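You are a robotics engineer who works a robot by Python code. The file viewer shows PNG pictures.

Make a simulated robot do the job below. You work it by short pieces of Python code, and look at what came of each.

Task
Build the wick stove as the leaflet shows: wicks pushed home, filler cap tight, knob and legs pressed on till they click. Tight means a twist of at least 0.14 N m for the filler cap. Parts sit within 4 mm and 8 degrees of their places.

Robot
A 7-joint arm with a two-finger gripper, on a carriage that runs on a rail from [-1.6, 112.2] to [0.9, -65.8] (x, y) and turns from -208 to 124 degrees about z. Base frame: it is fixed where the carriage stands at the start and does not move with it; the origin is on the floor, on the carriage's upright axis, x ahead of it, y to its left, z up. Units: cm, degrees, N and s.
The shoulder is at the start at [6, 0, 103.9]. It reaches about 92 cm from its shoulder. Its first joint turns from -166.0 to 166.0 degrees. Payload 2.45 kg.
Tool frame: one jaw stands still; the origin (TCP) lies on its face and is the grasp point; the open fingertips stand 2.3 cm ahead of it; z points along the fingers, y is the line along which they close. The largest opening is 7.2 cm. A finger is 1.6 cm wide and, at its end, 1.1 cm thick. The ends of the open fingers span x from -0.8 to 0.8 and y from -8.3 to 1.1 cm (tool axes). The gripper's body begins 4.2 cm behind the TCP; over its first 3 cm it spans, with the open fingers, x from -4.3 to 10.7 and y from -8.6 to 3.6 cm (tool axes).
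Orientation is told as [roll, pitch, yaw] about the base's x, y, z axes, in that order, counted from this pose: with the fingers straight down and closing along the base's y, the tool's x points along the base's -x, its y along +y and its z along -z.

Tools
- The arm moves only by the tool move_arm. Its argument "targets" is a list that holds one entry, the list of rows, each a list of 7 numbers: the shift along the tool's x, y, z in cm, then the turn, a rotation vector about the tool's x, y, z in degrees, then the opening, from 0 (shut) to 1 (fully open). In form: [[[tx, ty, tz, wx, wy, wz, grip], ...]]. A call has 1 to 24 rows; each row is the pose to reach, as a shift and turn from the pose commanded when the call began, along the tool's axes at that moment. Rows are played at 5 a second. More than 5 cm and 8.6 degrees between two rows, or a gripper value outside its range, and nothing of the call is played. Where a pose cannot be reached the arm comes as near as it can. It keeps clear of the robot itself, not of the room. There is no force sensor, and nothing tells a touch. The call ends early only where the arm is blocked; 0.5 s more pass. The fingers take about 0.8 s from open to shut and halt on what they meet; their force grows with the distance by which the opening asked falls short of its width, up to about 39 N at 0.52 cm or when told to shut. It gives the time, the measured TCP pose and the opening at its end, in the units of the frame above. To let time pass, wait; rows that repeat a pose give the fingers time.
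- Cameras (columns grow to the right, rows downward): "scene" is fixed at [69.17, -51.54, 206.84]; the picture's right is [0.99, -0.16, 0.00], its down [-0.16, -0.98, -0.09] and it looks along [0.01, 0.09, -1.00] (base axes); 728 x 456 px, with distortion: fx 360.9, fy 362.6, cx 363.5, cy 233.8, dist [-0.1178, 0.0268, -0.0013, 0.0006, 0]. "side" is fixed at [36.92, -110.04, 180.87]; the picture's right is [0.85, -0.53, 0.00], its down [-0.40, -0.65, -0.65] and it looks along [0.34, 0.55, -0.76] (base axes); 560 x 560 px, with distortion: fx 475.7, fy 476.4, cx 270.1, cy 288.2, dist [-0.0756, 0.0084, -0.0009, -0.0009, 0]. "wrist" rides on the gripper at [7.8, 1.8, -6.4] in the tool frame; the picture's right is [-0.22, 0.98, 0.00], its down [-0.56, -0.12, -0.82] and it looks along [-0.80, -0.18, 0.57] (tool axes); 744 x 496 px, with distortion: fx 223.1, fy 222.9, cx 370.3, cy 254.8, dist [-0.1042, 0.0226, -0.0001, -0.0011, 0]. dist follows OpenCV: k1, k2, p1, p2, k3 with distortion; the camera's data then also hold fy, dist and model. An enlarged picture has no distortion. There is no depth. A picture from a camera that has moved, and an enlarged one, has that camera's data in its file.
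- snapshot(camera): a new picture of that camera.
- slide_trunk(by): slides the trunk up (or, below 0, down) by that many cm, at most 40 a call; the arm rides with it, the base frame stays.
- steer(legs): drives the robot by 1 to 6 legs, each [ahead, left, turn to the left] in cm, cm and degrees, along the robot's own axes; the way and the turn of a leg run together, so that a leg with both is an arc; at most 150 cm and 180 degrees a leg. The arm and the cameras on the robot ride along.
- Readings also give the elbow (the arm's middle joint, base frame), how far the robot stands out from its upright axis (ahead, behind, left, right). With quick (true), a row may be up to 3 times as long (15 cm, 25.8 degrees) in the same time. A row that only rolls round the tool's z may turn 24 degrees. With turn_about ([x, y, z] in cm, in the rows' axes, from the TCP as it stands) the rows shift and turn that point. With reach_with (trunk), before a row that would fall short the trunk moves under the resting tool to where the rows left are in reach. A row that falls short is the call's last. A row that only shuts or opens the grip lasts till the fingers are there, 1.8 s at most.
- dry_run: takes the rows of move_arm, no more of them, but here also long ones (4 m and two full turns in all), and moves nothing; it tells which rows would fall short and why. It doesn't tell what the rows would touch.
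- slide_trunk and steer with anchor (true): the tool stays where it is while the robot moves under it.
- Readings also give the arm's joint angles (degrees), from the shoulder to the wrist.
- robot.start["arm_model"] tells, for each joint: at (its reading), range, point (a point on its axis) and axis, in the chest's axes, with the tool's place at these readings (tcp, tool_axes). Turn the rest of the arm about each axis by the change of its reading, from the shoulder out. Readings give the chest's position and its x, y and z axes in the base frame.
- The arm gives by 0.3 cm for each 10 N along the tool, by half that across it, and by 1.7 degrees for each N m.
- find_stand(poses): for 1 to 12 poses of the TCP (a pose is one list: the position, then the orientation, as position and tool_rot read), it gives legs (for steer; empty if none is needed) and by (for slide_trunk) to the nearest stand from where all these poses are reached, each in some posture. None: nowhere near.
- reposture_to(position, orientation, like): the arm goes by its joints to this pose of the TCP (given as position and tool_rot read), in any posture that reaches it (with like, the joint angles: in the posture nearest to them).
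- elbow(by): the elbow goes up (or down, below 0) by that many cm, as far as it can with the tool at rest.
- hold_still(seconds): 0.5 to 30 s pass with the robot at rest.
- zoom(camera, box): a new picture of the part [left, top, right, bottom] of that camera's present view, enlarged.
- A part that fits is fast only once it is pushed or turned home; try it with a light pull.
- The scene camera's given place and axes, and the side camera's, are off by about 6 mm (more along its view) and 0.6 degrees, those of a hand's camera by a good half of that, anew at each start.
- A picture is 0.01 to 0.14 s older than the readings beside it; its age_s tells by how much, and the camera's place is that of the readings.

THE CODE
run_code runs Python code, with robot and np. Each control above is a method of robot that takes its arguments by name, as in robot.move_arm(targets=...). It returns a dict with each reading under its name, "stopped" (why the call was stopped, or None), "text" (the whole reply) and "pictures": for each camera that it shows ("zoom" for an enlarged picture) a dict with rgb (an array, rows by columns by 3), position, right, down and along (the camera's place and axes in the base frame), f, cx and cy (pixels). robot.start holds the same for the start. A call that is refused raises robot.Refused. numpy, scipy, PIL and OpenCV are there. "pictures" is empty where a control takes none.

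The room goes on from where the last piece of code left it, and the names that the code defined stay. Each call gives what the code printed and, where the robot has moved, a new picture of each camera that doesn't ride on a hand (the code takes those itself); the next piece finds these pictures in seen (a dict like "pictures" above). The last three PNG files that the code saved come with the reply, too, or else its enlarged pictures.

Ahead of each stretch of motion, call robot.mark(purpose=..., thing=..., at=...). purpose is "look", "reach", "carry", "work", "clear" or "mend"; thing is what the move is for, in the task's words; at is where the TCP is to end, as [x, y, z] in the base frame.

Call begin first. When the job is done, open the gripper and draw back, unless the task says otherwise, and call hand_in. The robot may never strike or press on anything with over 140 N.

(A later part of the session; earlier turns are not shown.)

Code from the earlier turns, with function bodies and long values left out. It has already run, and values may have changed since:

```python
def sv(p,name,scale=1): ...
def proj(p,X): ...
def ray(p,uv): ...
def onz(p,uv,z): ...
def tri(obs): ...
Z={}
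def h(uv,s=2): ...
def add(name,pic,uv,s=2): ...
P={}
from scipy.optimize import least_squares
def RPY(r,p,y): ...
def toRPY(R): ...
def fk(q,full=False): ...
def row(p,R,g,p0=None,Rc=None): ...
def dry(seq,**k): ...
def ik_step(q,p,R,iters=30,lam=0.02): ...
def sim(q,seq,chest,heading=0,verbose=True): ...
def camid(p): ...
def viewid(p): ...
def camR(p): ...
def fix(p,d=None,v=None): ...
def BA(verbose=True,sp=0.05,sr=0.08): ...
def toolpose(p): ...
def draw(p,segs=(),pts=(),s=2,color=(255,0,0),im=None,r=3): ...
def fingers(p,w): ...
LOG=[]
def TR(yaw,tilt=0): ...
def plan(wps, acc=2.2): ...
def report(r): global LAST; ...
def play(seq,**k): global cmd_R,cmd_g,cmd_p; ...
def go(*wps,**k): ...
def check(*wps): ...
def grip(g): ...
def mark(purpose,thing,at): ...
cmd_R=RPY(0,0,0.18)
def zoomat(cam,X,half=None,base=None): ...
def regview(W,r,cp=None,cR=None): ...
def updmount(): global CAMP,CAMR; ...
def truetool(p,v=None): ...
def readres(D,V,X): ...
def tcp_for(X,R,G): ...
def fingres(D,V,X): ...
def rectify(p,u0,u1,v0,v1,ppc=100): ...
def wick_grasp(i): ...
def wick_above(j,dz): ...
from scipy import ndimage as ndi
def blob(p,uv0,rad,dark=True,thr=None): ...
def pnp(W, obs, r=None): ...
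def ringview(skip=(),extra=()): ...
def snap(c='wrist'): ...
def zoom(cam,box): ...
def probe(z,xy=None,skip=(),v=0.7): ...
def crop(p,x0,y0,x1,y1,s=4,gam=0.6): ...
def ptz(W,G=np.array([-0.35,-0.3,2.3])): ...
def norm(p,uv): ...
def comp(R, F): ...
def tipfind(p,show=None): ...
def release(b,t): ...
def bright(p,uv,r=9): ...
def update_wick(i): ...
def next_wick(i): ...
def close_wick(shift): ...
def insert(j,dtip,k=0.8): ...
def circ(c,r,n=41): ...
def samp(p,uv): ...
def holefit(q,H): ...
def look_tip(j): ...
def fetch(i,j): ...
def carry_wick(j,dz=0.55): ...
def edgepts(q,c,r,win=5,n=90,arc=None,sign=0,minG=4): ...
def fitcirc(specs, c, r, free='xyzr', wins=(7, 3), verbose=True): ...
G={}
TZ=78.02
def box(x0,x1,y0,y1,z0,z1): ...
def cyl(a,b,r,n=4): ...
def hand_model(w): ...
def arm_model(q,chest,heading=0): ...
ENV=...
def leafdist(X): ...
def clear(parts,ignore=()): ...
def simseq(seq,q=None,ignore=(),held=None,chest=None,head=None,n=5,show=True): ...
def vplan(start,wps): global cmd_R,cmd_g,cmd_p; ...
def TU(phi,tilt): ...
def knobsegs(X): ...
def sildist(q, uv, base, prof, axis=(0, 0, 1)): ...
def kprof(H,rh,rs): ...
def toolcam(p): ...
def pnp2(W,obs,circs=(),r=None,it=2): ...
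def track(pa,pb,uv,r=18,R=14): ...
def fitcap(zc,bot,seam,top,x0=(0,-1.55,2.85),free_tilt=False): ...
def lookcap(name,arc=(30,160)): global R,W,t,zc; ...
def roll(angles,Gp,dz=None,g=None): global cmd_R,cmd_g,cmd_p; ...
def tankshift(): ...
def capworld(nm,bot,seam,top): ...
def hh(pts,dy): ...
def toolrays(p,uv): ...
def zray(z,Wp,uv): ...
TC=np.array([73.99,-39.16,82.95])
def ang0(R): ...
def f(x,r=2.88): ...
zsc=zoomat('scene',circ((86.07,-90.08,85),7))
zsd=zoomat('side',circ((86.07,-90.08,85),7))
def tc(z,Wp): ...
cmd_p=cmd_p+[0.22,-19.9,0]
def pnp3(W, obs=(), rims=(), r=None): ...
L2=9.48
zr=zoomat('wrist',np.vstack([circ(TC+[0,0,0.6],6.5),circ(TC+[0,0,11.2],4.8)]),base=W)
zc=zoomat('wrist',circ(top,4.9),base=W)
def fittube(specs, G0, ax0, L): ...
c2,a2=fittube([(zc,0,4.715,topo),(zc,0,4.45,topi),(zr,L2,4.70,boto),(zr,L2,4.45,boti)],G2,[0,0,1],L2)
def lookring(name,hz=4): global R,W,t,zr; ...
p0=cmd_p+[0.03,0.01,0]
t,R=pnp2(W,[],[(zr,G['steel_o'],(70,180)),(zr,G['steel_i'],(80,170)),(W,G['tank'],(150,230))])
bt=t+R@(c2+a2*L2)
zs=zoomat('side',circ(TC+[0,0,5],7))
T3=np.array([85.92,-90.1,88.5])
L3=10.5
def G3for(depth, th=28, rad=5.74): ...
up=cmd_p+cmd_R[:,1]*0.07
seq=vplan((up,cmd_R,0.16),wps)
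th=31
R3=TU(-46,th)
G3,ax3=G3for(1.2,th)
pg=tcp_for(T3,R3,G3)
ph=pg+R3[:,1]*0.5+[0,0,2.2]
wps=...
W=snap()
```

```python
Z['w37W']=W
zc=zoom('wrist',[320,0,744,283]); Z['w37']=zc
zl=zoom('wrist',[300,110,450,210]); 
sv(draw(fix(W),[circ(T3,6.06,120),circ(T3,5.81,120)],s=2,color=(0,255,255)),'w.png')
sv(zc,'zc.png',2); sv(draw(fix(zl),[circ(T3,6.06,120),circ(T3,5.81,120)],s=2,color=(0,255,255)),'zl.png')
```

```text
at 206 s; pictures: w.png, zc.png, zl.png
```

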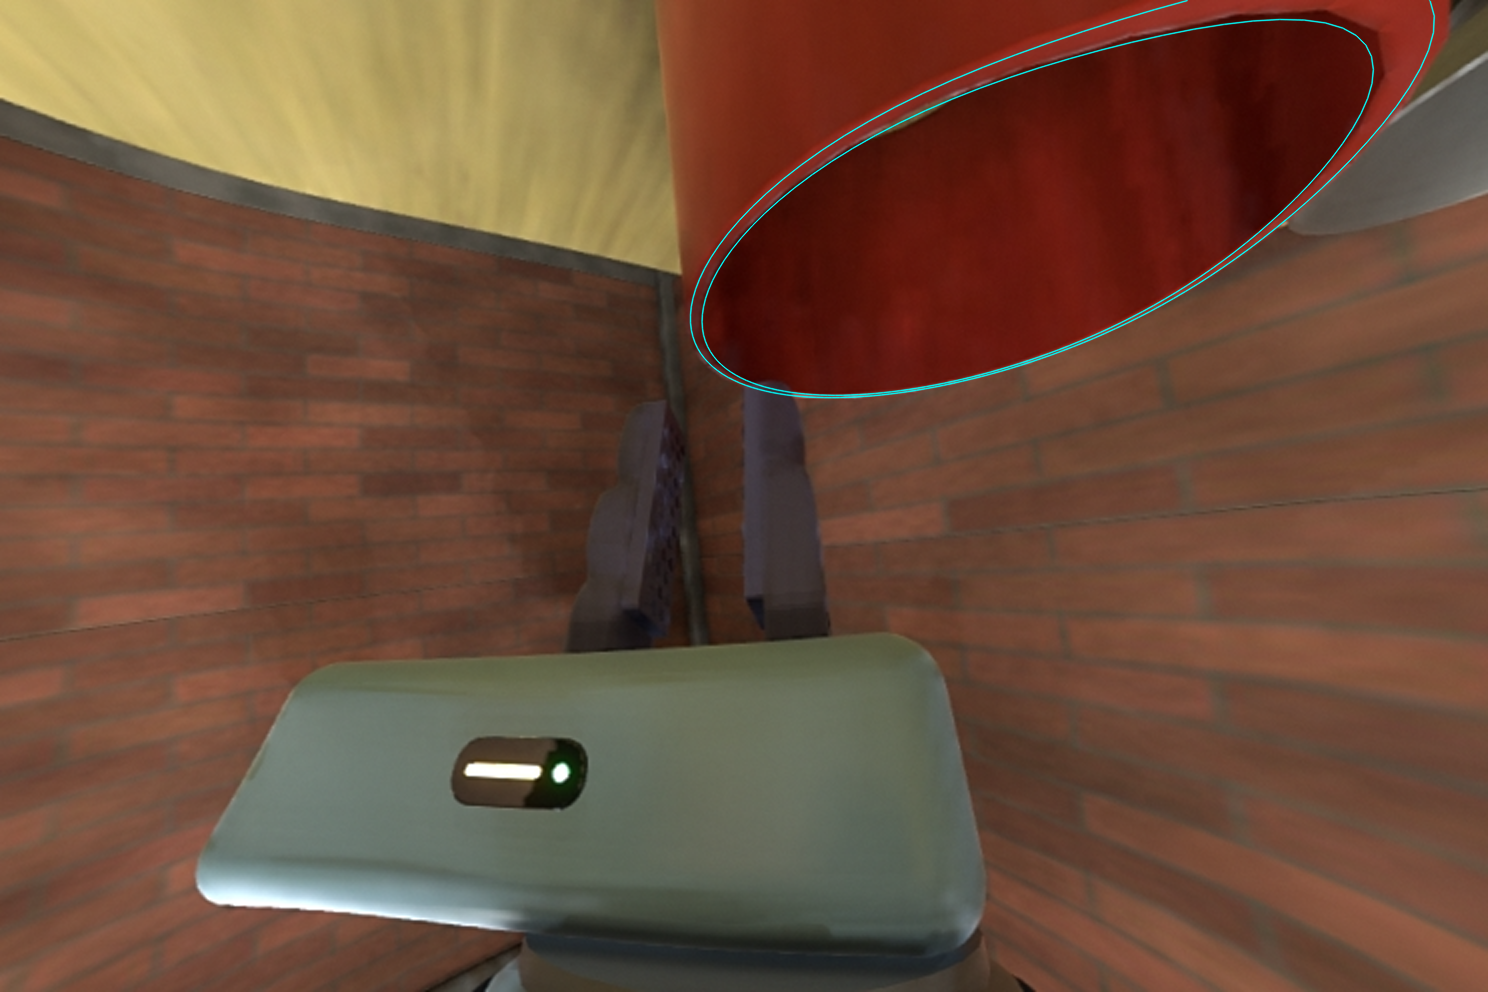

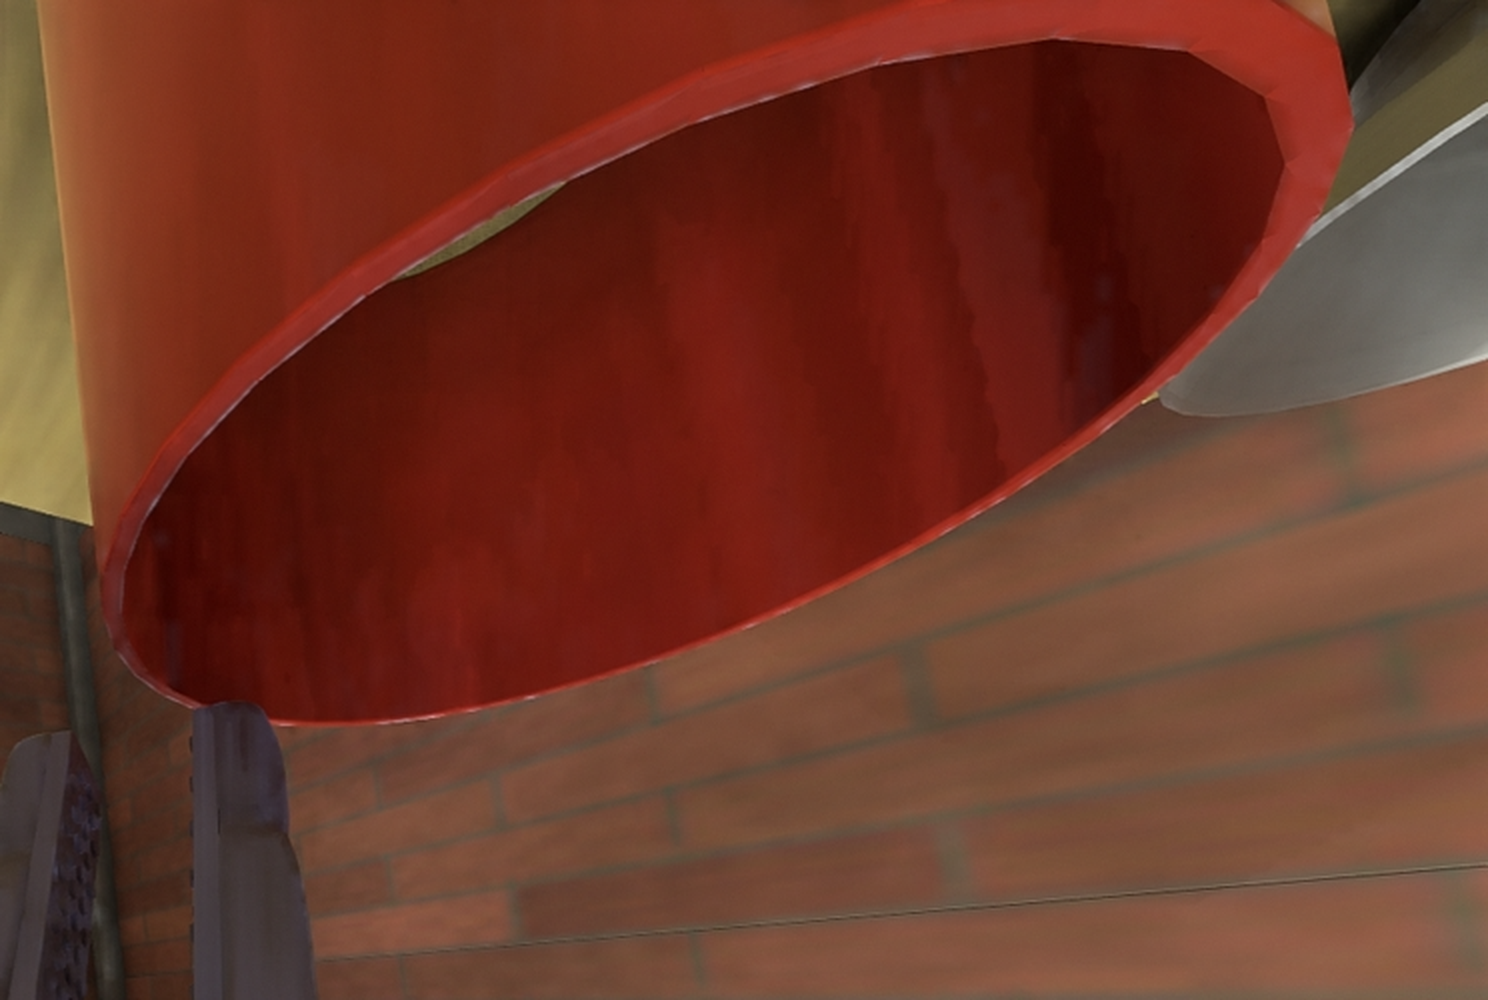

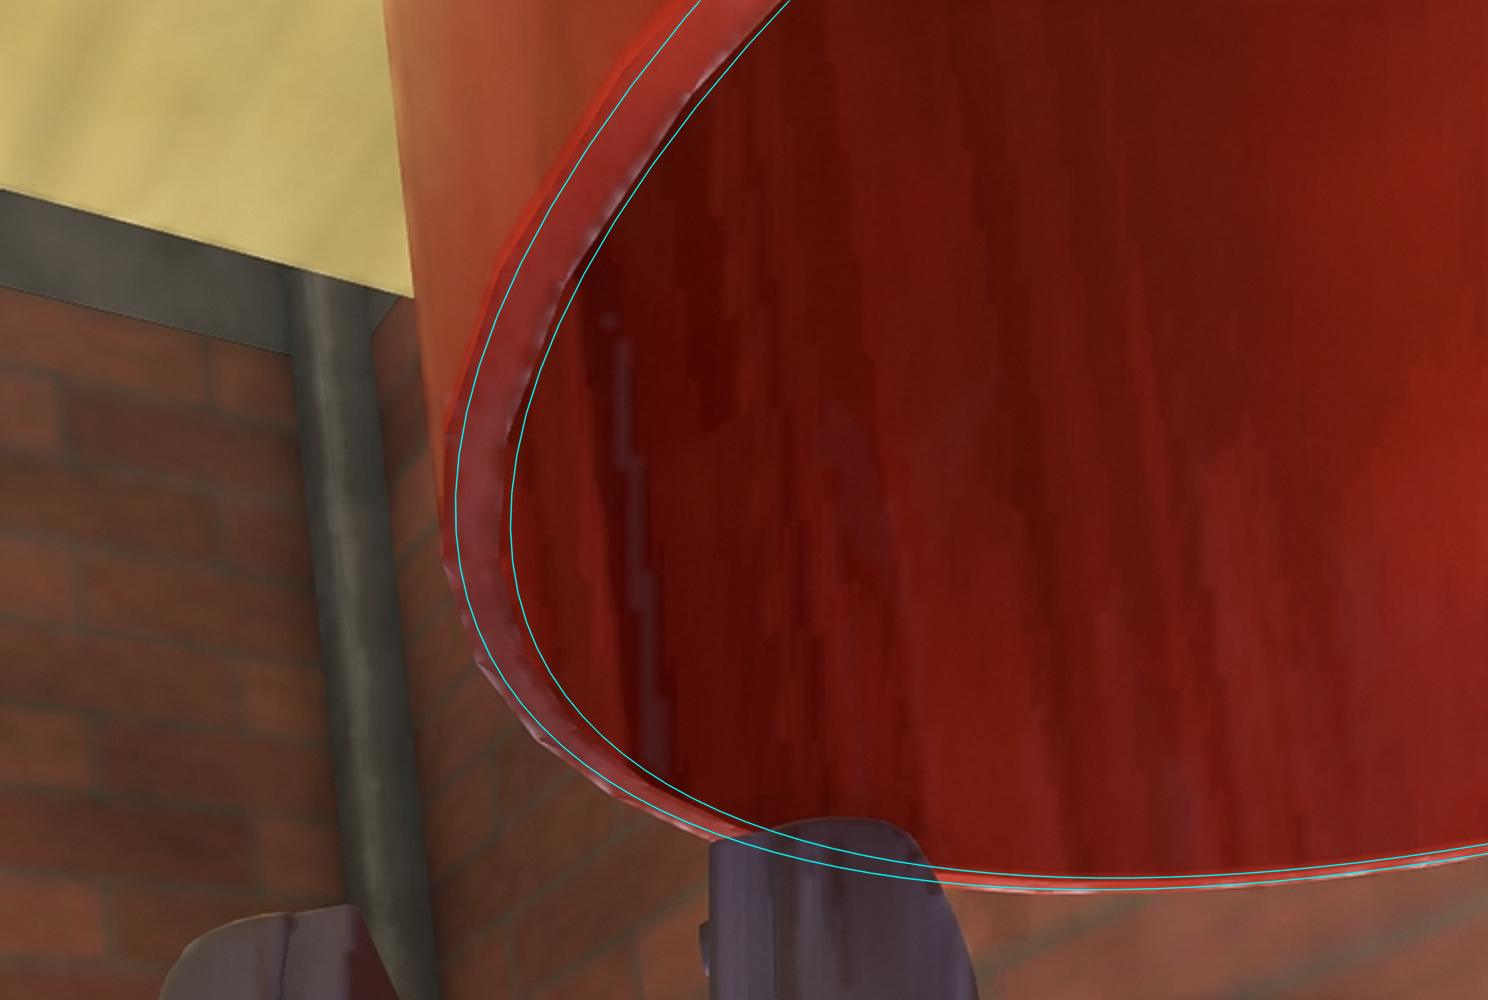

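```python
oo=h([(1336,37),(1353,127),(1322,218),(1145,405),(945,535),(755,628),(535,699),(390,724),(118,650),(102,590)])
ii=h([(1055,39),(1188,51),(1265,97),(1283,163),(880,64),(686,125),(505,207),(368,295),(256,383),(185,460),(1262,240)])
lo=h([(443,563),(477,660),(539,741),(615,800),(712,842),(1050,893),(497,268),(447,425)]); li=h([(690,95),(570,282),(510,437),(500,560)])
q=fix(zc); q2=fix(zl)
for ri in (5.80,5.85,5.9):
    def f(x):
        out=[]
        for qq,uv,r_ in ((q,oo,ri+0.27),(q,ii,ri),(q2,lo,ri+0.27),(q2,li,ri)):
            d=ray(qq,uv); X=onz(qq,uv,x[2]); n=(X[:,:2]-x[:2]); n/=np.linalg.norm(n,axis=1,keepdims=True)
            w=abs(d[:,2])/np.sqrt(d[:,2]**2+np.sum(d[:,:2]*n,1)**2)
            out.append((np.linalg.norm(X[:,:2]-x[:2],axis=1)-r_)*w)
        return np.concatenate(out)
    s=least_squares(f,T3,loss='soft_l1',f_scale=0.02); t,R=truetool(W)
    print(ri,s.x,np.std(s.fun).round(3),'in tool',R.T@(s.x-t),'t-cmd',t-cmd_p)
# sizes from the fixed cameras
for z_ in (zsc,zsd): print(fitcirc([(z_,None,0)],T3,6.1,free='xyr',wins=(3,2),verbose=False))
sv(draw(fix(zsd),[circ(T3,6.12),circ(T3,5.85),circ([T3[0],T3[1],TZ],6.12),circ([T3[0],T3[1],TZ],5.85)],s=2,color=(0,255,255)),'u.png')
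```

```text
5.8 [ 85.81 -90.03  88.57] 0.011 in tool [1.2  5.05 3.31] t-cmd [0.09 0.12 0.13]
5.85 [ 85.89 -90.08  88.53] 0.011 in tool [1.15 5.08 3.39] t-cmd [0.09 0.12 0.13]
5.9 [ 85.97 -90.12  88.49] 0.011 in tool [1.1  5.11 3.47] t-cmd [0.09 0.12 0.13]
[ 85.9  -90.03  88.5    6.05]
[ 85.95 -90.    88.5    6.07]
at 206 s; pictures: u.png
```

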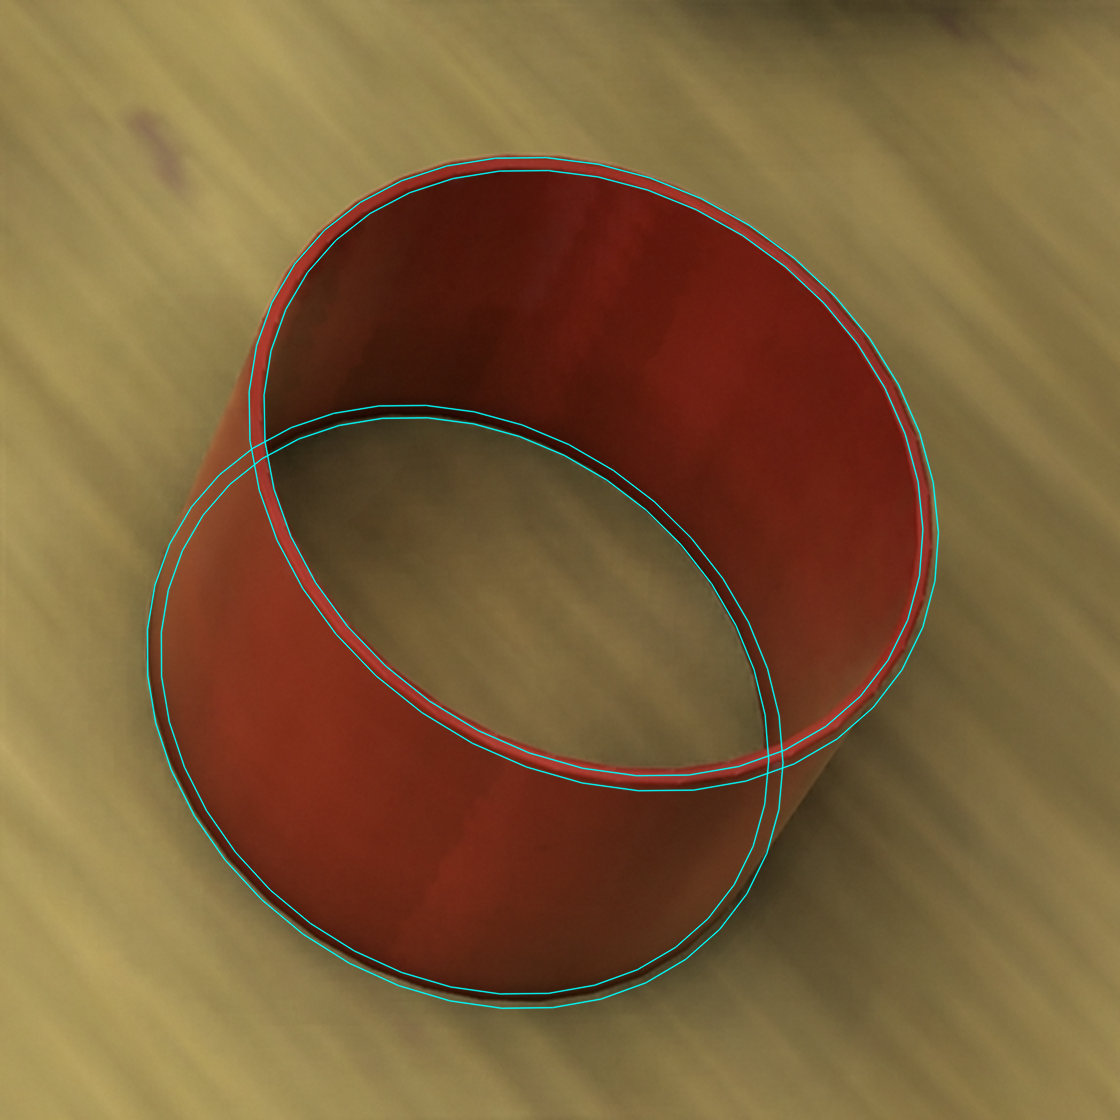

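```python
pg=cmd_p+cmd_R@(np.array([1.2,5.05,3.31])-(G3+[0,-0.03,0])); print(pg)
go(dict(p=pg+R3[:,1]*0.3+[0,0,0.55],v=1.4,b=0.3),dict(p=pg,v=0.8))
grip(0.0)
R3b=TU(-36,th)
ph=tcp_for([TC[0],TC[1],94.3+L3],R3b,G3)-[0.08,0.15,0.1]
wps=[dict(p=cmd_p+[-0.3,0.3,2.5],v=2.0,b=1.5),dict(p=cmd_p+[-7,20,17.8],R=R3,v=3.8,b=9),dict(p=ph+[0,0,1.0],R=R3b,v=3.8,b=1.0),dict(p=ph,R=R3b,v=1.5)]
held=np.vstack(cyl(G3,G3+ax3*L3,6.06,6))
simseq(plan(wps),ignore=('tube3',),held=held,n=6); check(*wps)
W=snap(); sv(W,'w.png',1.5); Z['w38W']=W
```

```text
[ 81.07 -93.57  89.61]
t=206.8 cmd=[ 81.07 -93.57  89.61] err=[0.08 0.21 0.03] rot_err=[ 0.17 -0.32 -0.09] w=1.77 q=[ 10.  72. -22.  42.  -5.  47.  17.] stop=None
t=207.5 cmd=[ 81.07 -93.57  89.61] err=[0.06 0.21 0.02] rot_err=[-0.07 -0.07 -0.1 ] w=0.36 q=[ 10.  72. -23.  42.  -5.  47.  17.] stop=None
 rows 18 ikerr 0.00 q_end [-44.  47. -35.  70. -17.  59.  43.] q4min 43 q7 16..43 | held/table 1.6@0, held/sprk 1.8@14, held/tube2 2.1@17, held/spr 3.0@15, held/tube1 3.3@15, held/wicks 7.0@17
18 rows; every row is in reach
at 208 s; pictures: scene, side, w.png
```

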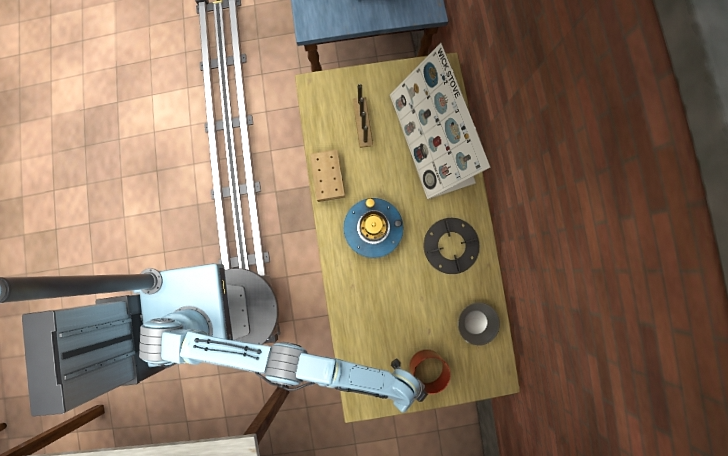

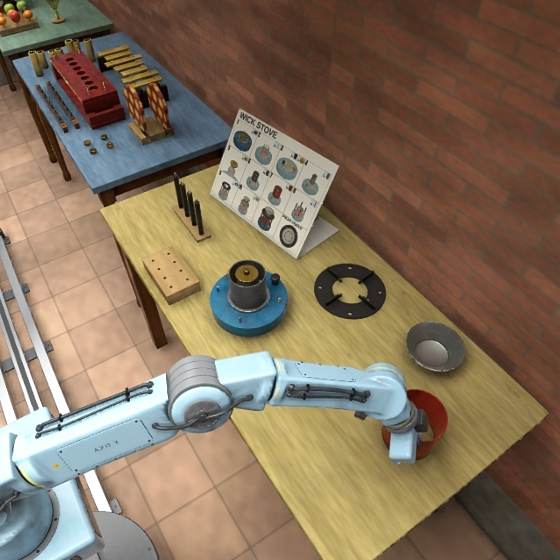

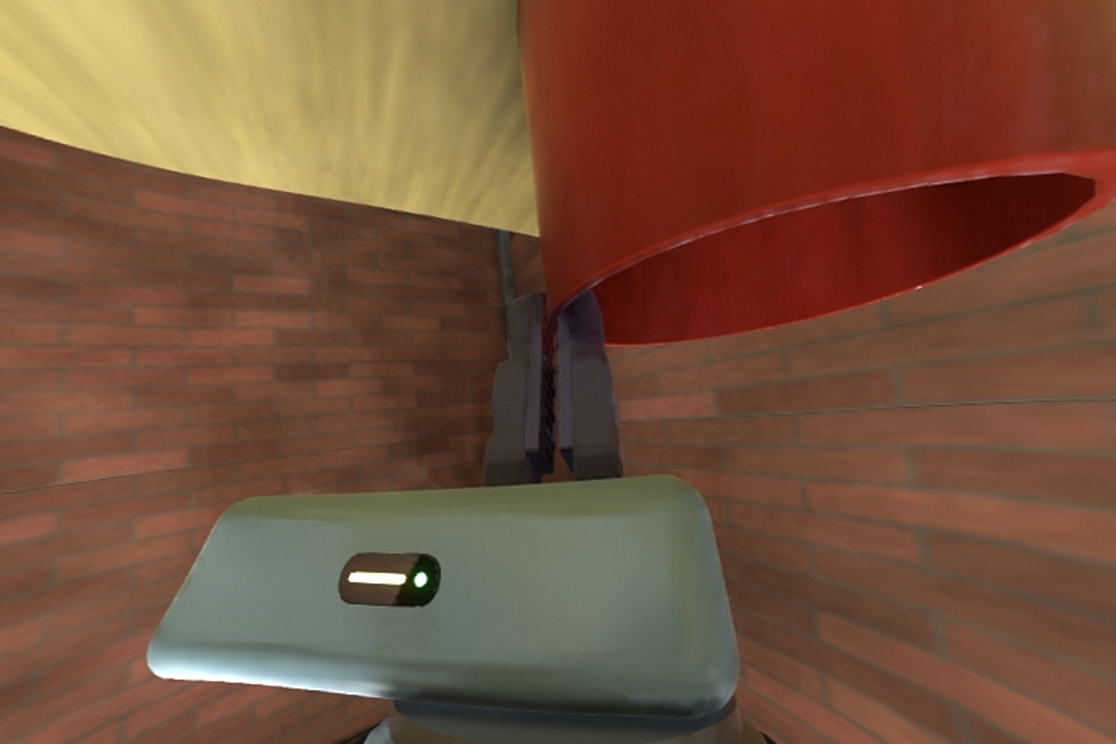

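```python
bx=[330,60,744,336]; za=zoom('wrist',bx)
mark('carry','red tube',tcp_for(TC+[0,0,L3],R3b,G3))
pstart=cmd_p.copy()
go(dict(p=pstart+[-0.3,0.3,2.5],v=1.6))
W=snap(); zb=zoom('wrist',bx); Z['w39']=zb; Z['w39W']=W
ov=np.dstack([za['rgb'][:,:,0],zb['rgb'][:,:,0],zb['rgb'][:,:,0]]); sv(ov,'ov.png',2); sv(zb,'zb.png',2)
```

```text
t=208.4 cmd=[ 80.77 -93.27  92.11] err=[-0.03 -0.    0.1 ] rot_err=[-0.06  0.06 -0.15] w=0.36 q=[ 10.  69. -23.  44.  -5.  49.  16.] stop=None
at 208 s; pictures: scene, side, ov.png, zb.png
```

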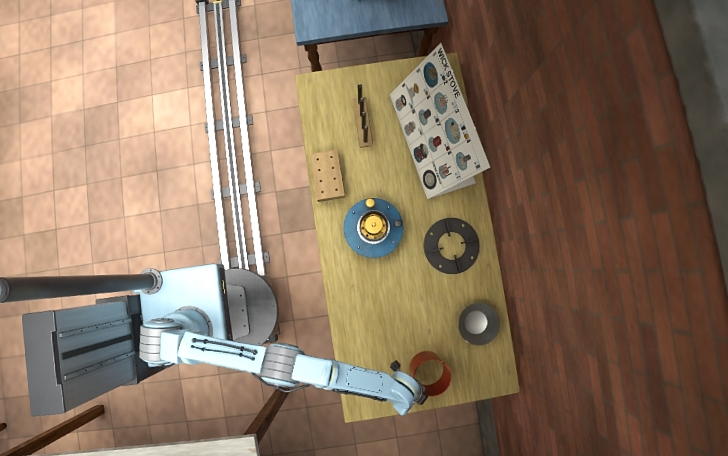

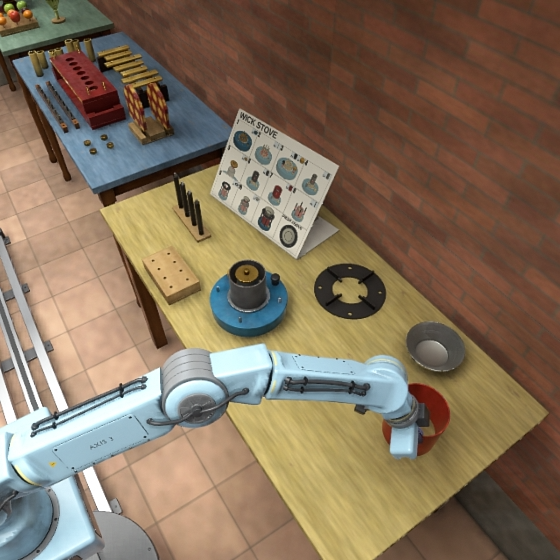

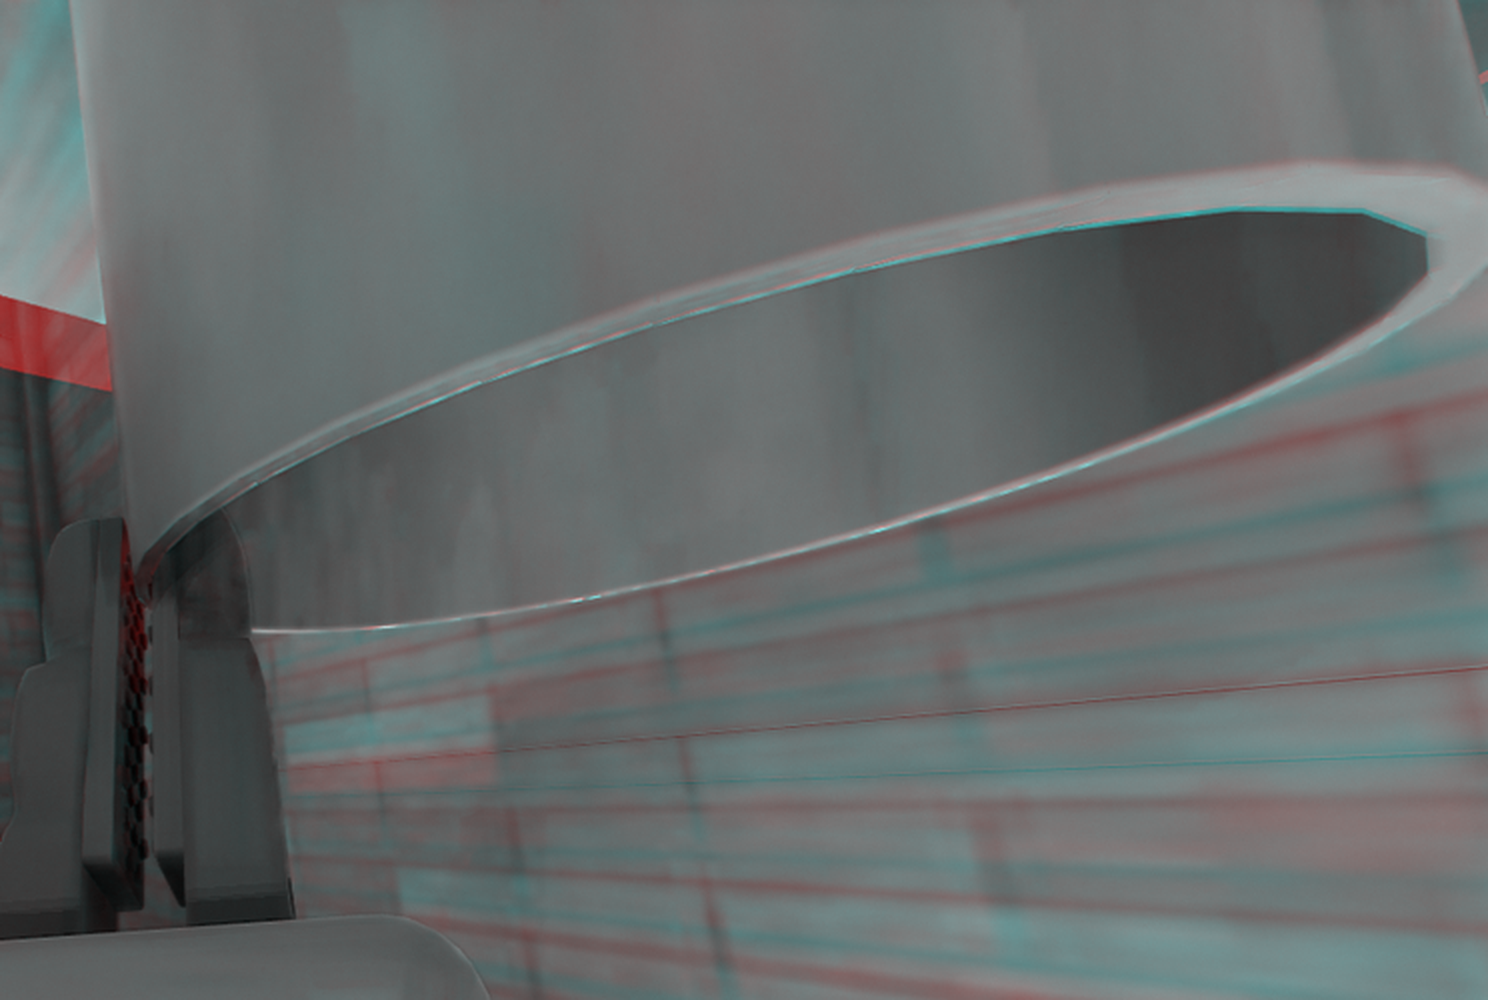

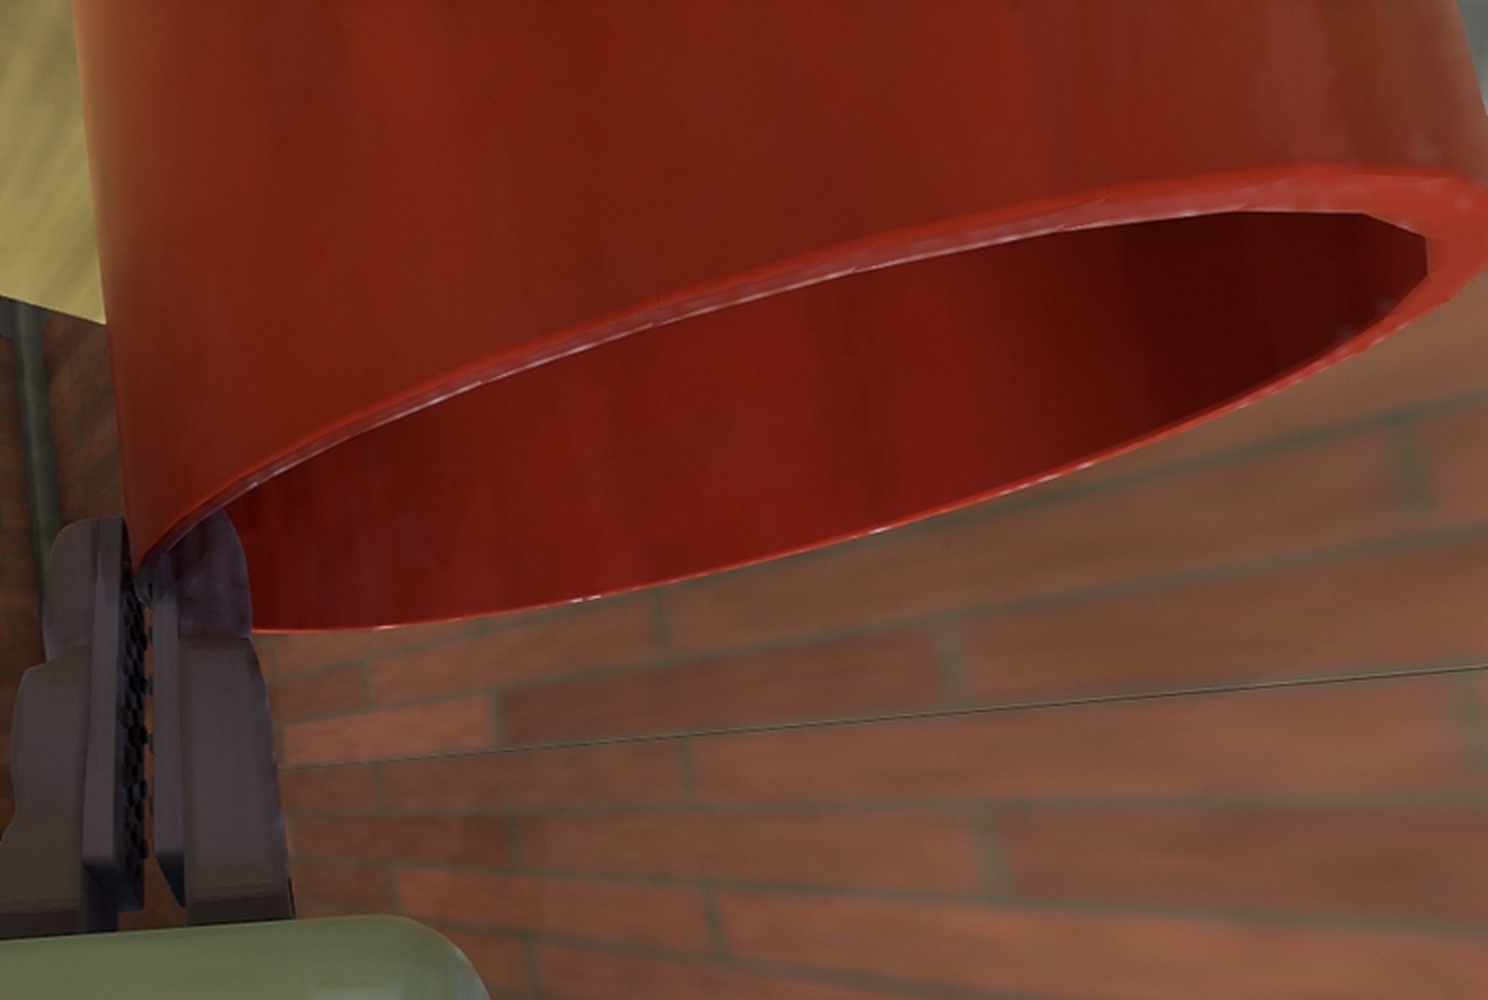

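```python
oo=h([(1365,350),(1250,406),(1090,467),(880,532),(590,602),(385,630),(290,632),(1448,301)])
ii=h([(1234,211),(1363,213),(1427,237),(1428,274),(1058,232),(855,273),(650,327),(478,385),(345,440),(255,485),(1385,320)])
def fittube2(specs,sil,G0,ax0,ro):
    ax0=np.array(ax0,float); e1=np.cross(ax0,[0,1,0]); e1/=np.linalg.norm(e1); e2=np.cross(ax0,e1)
    def un(x): a=ax0+x[3]*e1+x[4]*e2; return x[:3],a/np.linalg.norm(a)
    def f(x):
        c,a=un(x); out=[]
        for p,dep,r,uv in specs:
            q=toolcam(p); d=ray(q,uv); cc=c+a*dep; tt=((cc-q['position'])@a)/(d@a); X=q['position']+d*tt[:,None]-cc; n=X/np.linalg.norm(X,axis=1,keepdims=True)
            w=abs(d@a)/np.sqrt((d@a)**2+np.sum(d*n,1)**2); out.append((np.linalg.norm(X,axis=1)-r)*w)
        for p,uv in sil:
            q=toolcam(p); d=ray(q,uv); n=np.cross(d,a); n/=np.linalg.norm(n,axis=1,keepdims=True); out.append(abs(n@(c-q['position']))-ro)
        return np.concatenate(out)
    s=least_squares(f,np.r_[G0,0,0],loss='soft_l1',f_scale=0.02); c,a=un(s.x)
    sd=np.sqrt(np.diag(np.linalg.inv(s.jac.T@s.jac)))*0.015
    print('tube in tool: top',c,'axis',np.round(a,4),'tilt deg',np.degrees(s.x[3:]),'rms %.3f'%np.sqrt(np.mean(s.fun**2)),'sd',sd[:3],np.degrees(sd[3:]))
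    return c,a
ze=zoom('wrist',[290,0,414,83]); sv(ze,'ze.png',2)
g=ze['rgb'].astype(float); red=g[:,:,0]-g[:,:,1]; pts=[]
for v in range(10,480,40):
    rr=ndi.gaussian_filter1d(g[v-2:v+3,:,1].mean(0),1); k=np.argmin(np.gradient(rr)[200:600])+200; pts.append((k,v))
print(pts)
c3,a3=fittube2([(zb,0,6.07,oo),(zb,0,5.8,ii)],[(zb,h([(72,5),(88,165),(105,322),(118,470),(1456,3),(1487,112)])),(ze,np.array(pts,float))],G3,ax3,6.06)
print('bottom in tool',c3+a3*L3,'nominal',G3+ax3*L3)
```

```text
[(np.int64(337), 10), (np.int64(336), 50), (np.int64(335), 90), (np.int64(336), 130), (np.int64(342), 170), (np.int64(345), 210), (np.int64(349), 250), (np.int64(353), 290), (np.int64(358), 330), (np.int64(361), 370), (np.int64(368), 410), (np.int64(371), 450)]
tube in tool: top [-0.28  5.73  1.47] axis [0.52 0.   0.86] tilt deg [ 0.   -0.25] rms 0.028 sd [0.01 0.01 0.01] [0.1  0.07]
bottom in tool [ 5.13  5.78 10.47] nominal [ 5.35  5.74 10.41]
at 208 s; pictures: ze.png
```

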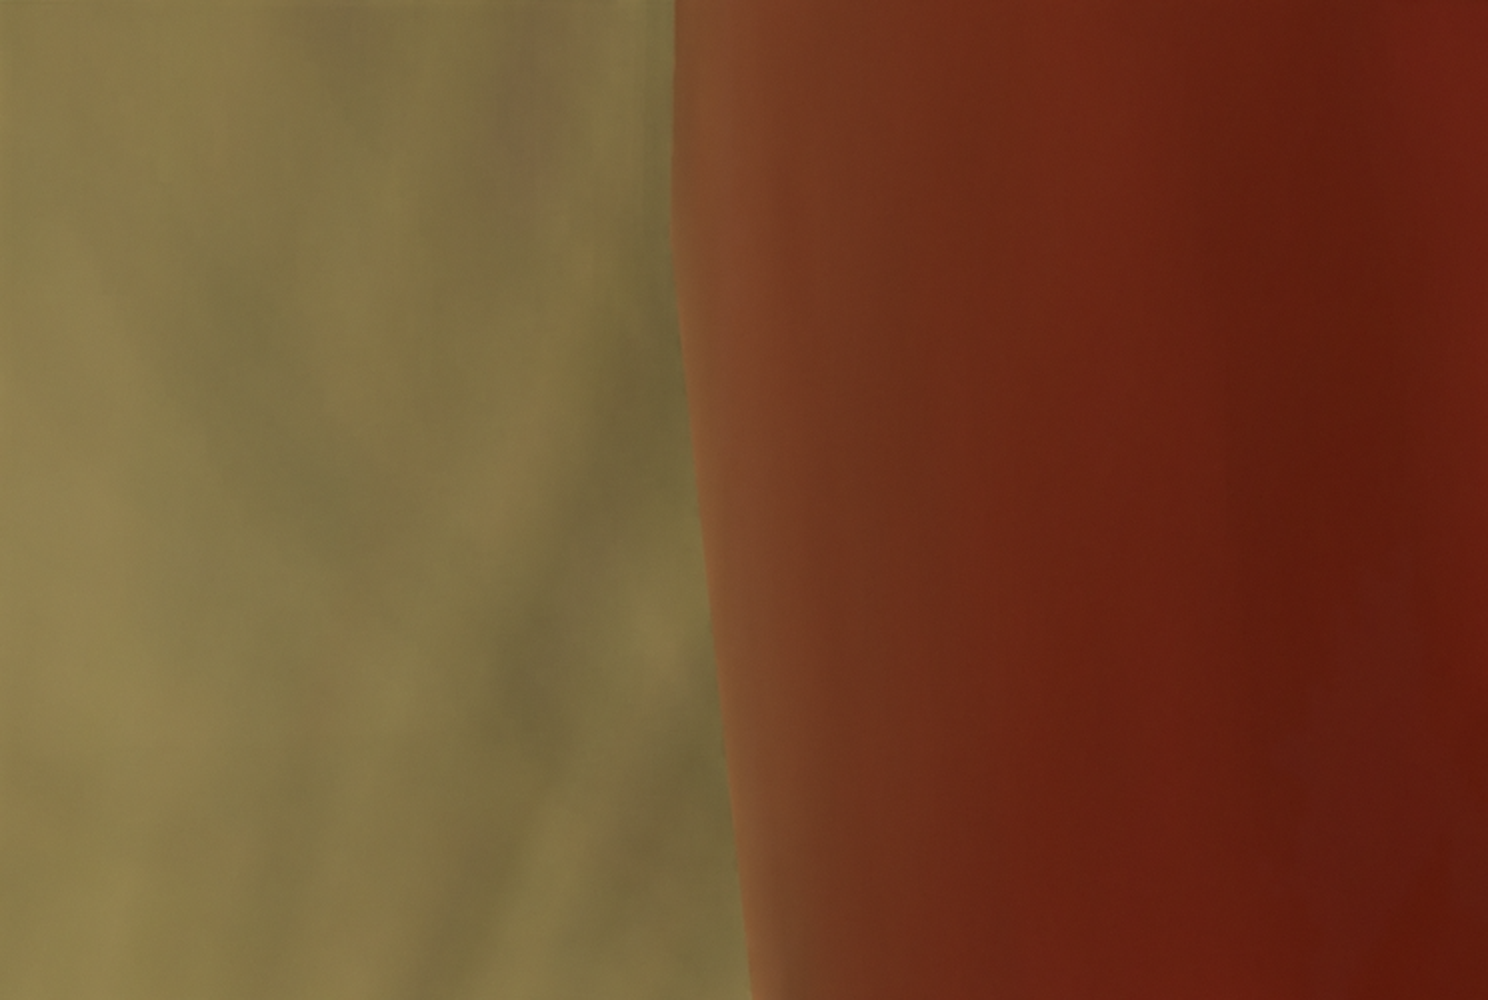

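```python
Gb=c3+a3*L3; offs=np.array([0.08,0.13,0.15])
def pfor(zb,R=None): return tcp_for([TC[0],TC[1],zb],R3b if R is None else R,Gb)-offs
wps=[dict(p=pstart+[-7,20,17.8],R=R3,v=3.8,b=9),dict(p=pfor(95.6),R=R3b,v=3.8,b=1.2),dict(p=pfor(91.5),v=1.4,b=0.5),dict(p=pfor(84.3),v=2.0)]
held=np.vstack(cyl(c3,Gb,6.06,8))
simseq(plan(wps),ignore=('tube3',),held=held,n=6); check(*wps)
go(*wps)
W=snap(); Z['w40W']=W
t,R=truetool(W); bt=t+R@Gb; print(bt)
zs=zoomat('side',np.vstack([circ(TC,7),circ(TC+[0,0,12],6)])); Z['s40']=zs
zsb=zoom('side',[225,280,275,330]); Z['s40b']=zsb
sv(draw(fix(W),[circ(G['tank'][:3],G['tank'][3],100)[:30]],[P['stud1'],P['stud2'],P['stud3']],s=2),'w.png')
sv(draw(fix(zs),[circ(bt,6.06),circ(t+R@c3,6.06),circ(G['steel_o'][:3],G['steel_o'][3])],[P['stud0'],P['stud2'],P['stud3']],s=2,color=(0,255,255)),'zs.png'); sv(zsb,'zsb.png',2)
```

```text
rows 23 ikerr 0.00 q_end [-44.  54. -34.  77. -13.  46.  51.] q4min 49 q7 17..51 | fixed/tube2 0.9@22, held/cap 0.9@22, held/knob 1.1@21, held/tank 1.2@22, held/tube2 1.3@22, moving/tube2 1.4@22
23 rows; every row is in reach
t=213.5 cmd=[ 69.71 -43.38  95.76] err=[ 0.09 -0.02  0.32] rot_err=[ 0.27 -0.07 -0.25] w=0.36 q=[-44.  53. -33.  77. -13.  46.  52.] stop=None
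[ 73.76 -39.22  84.55]
at 213 s; pictures: scene, side, w.png, zs.png, zsb.png
```

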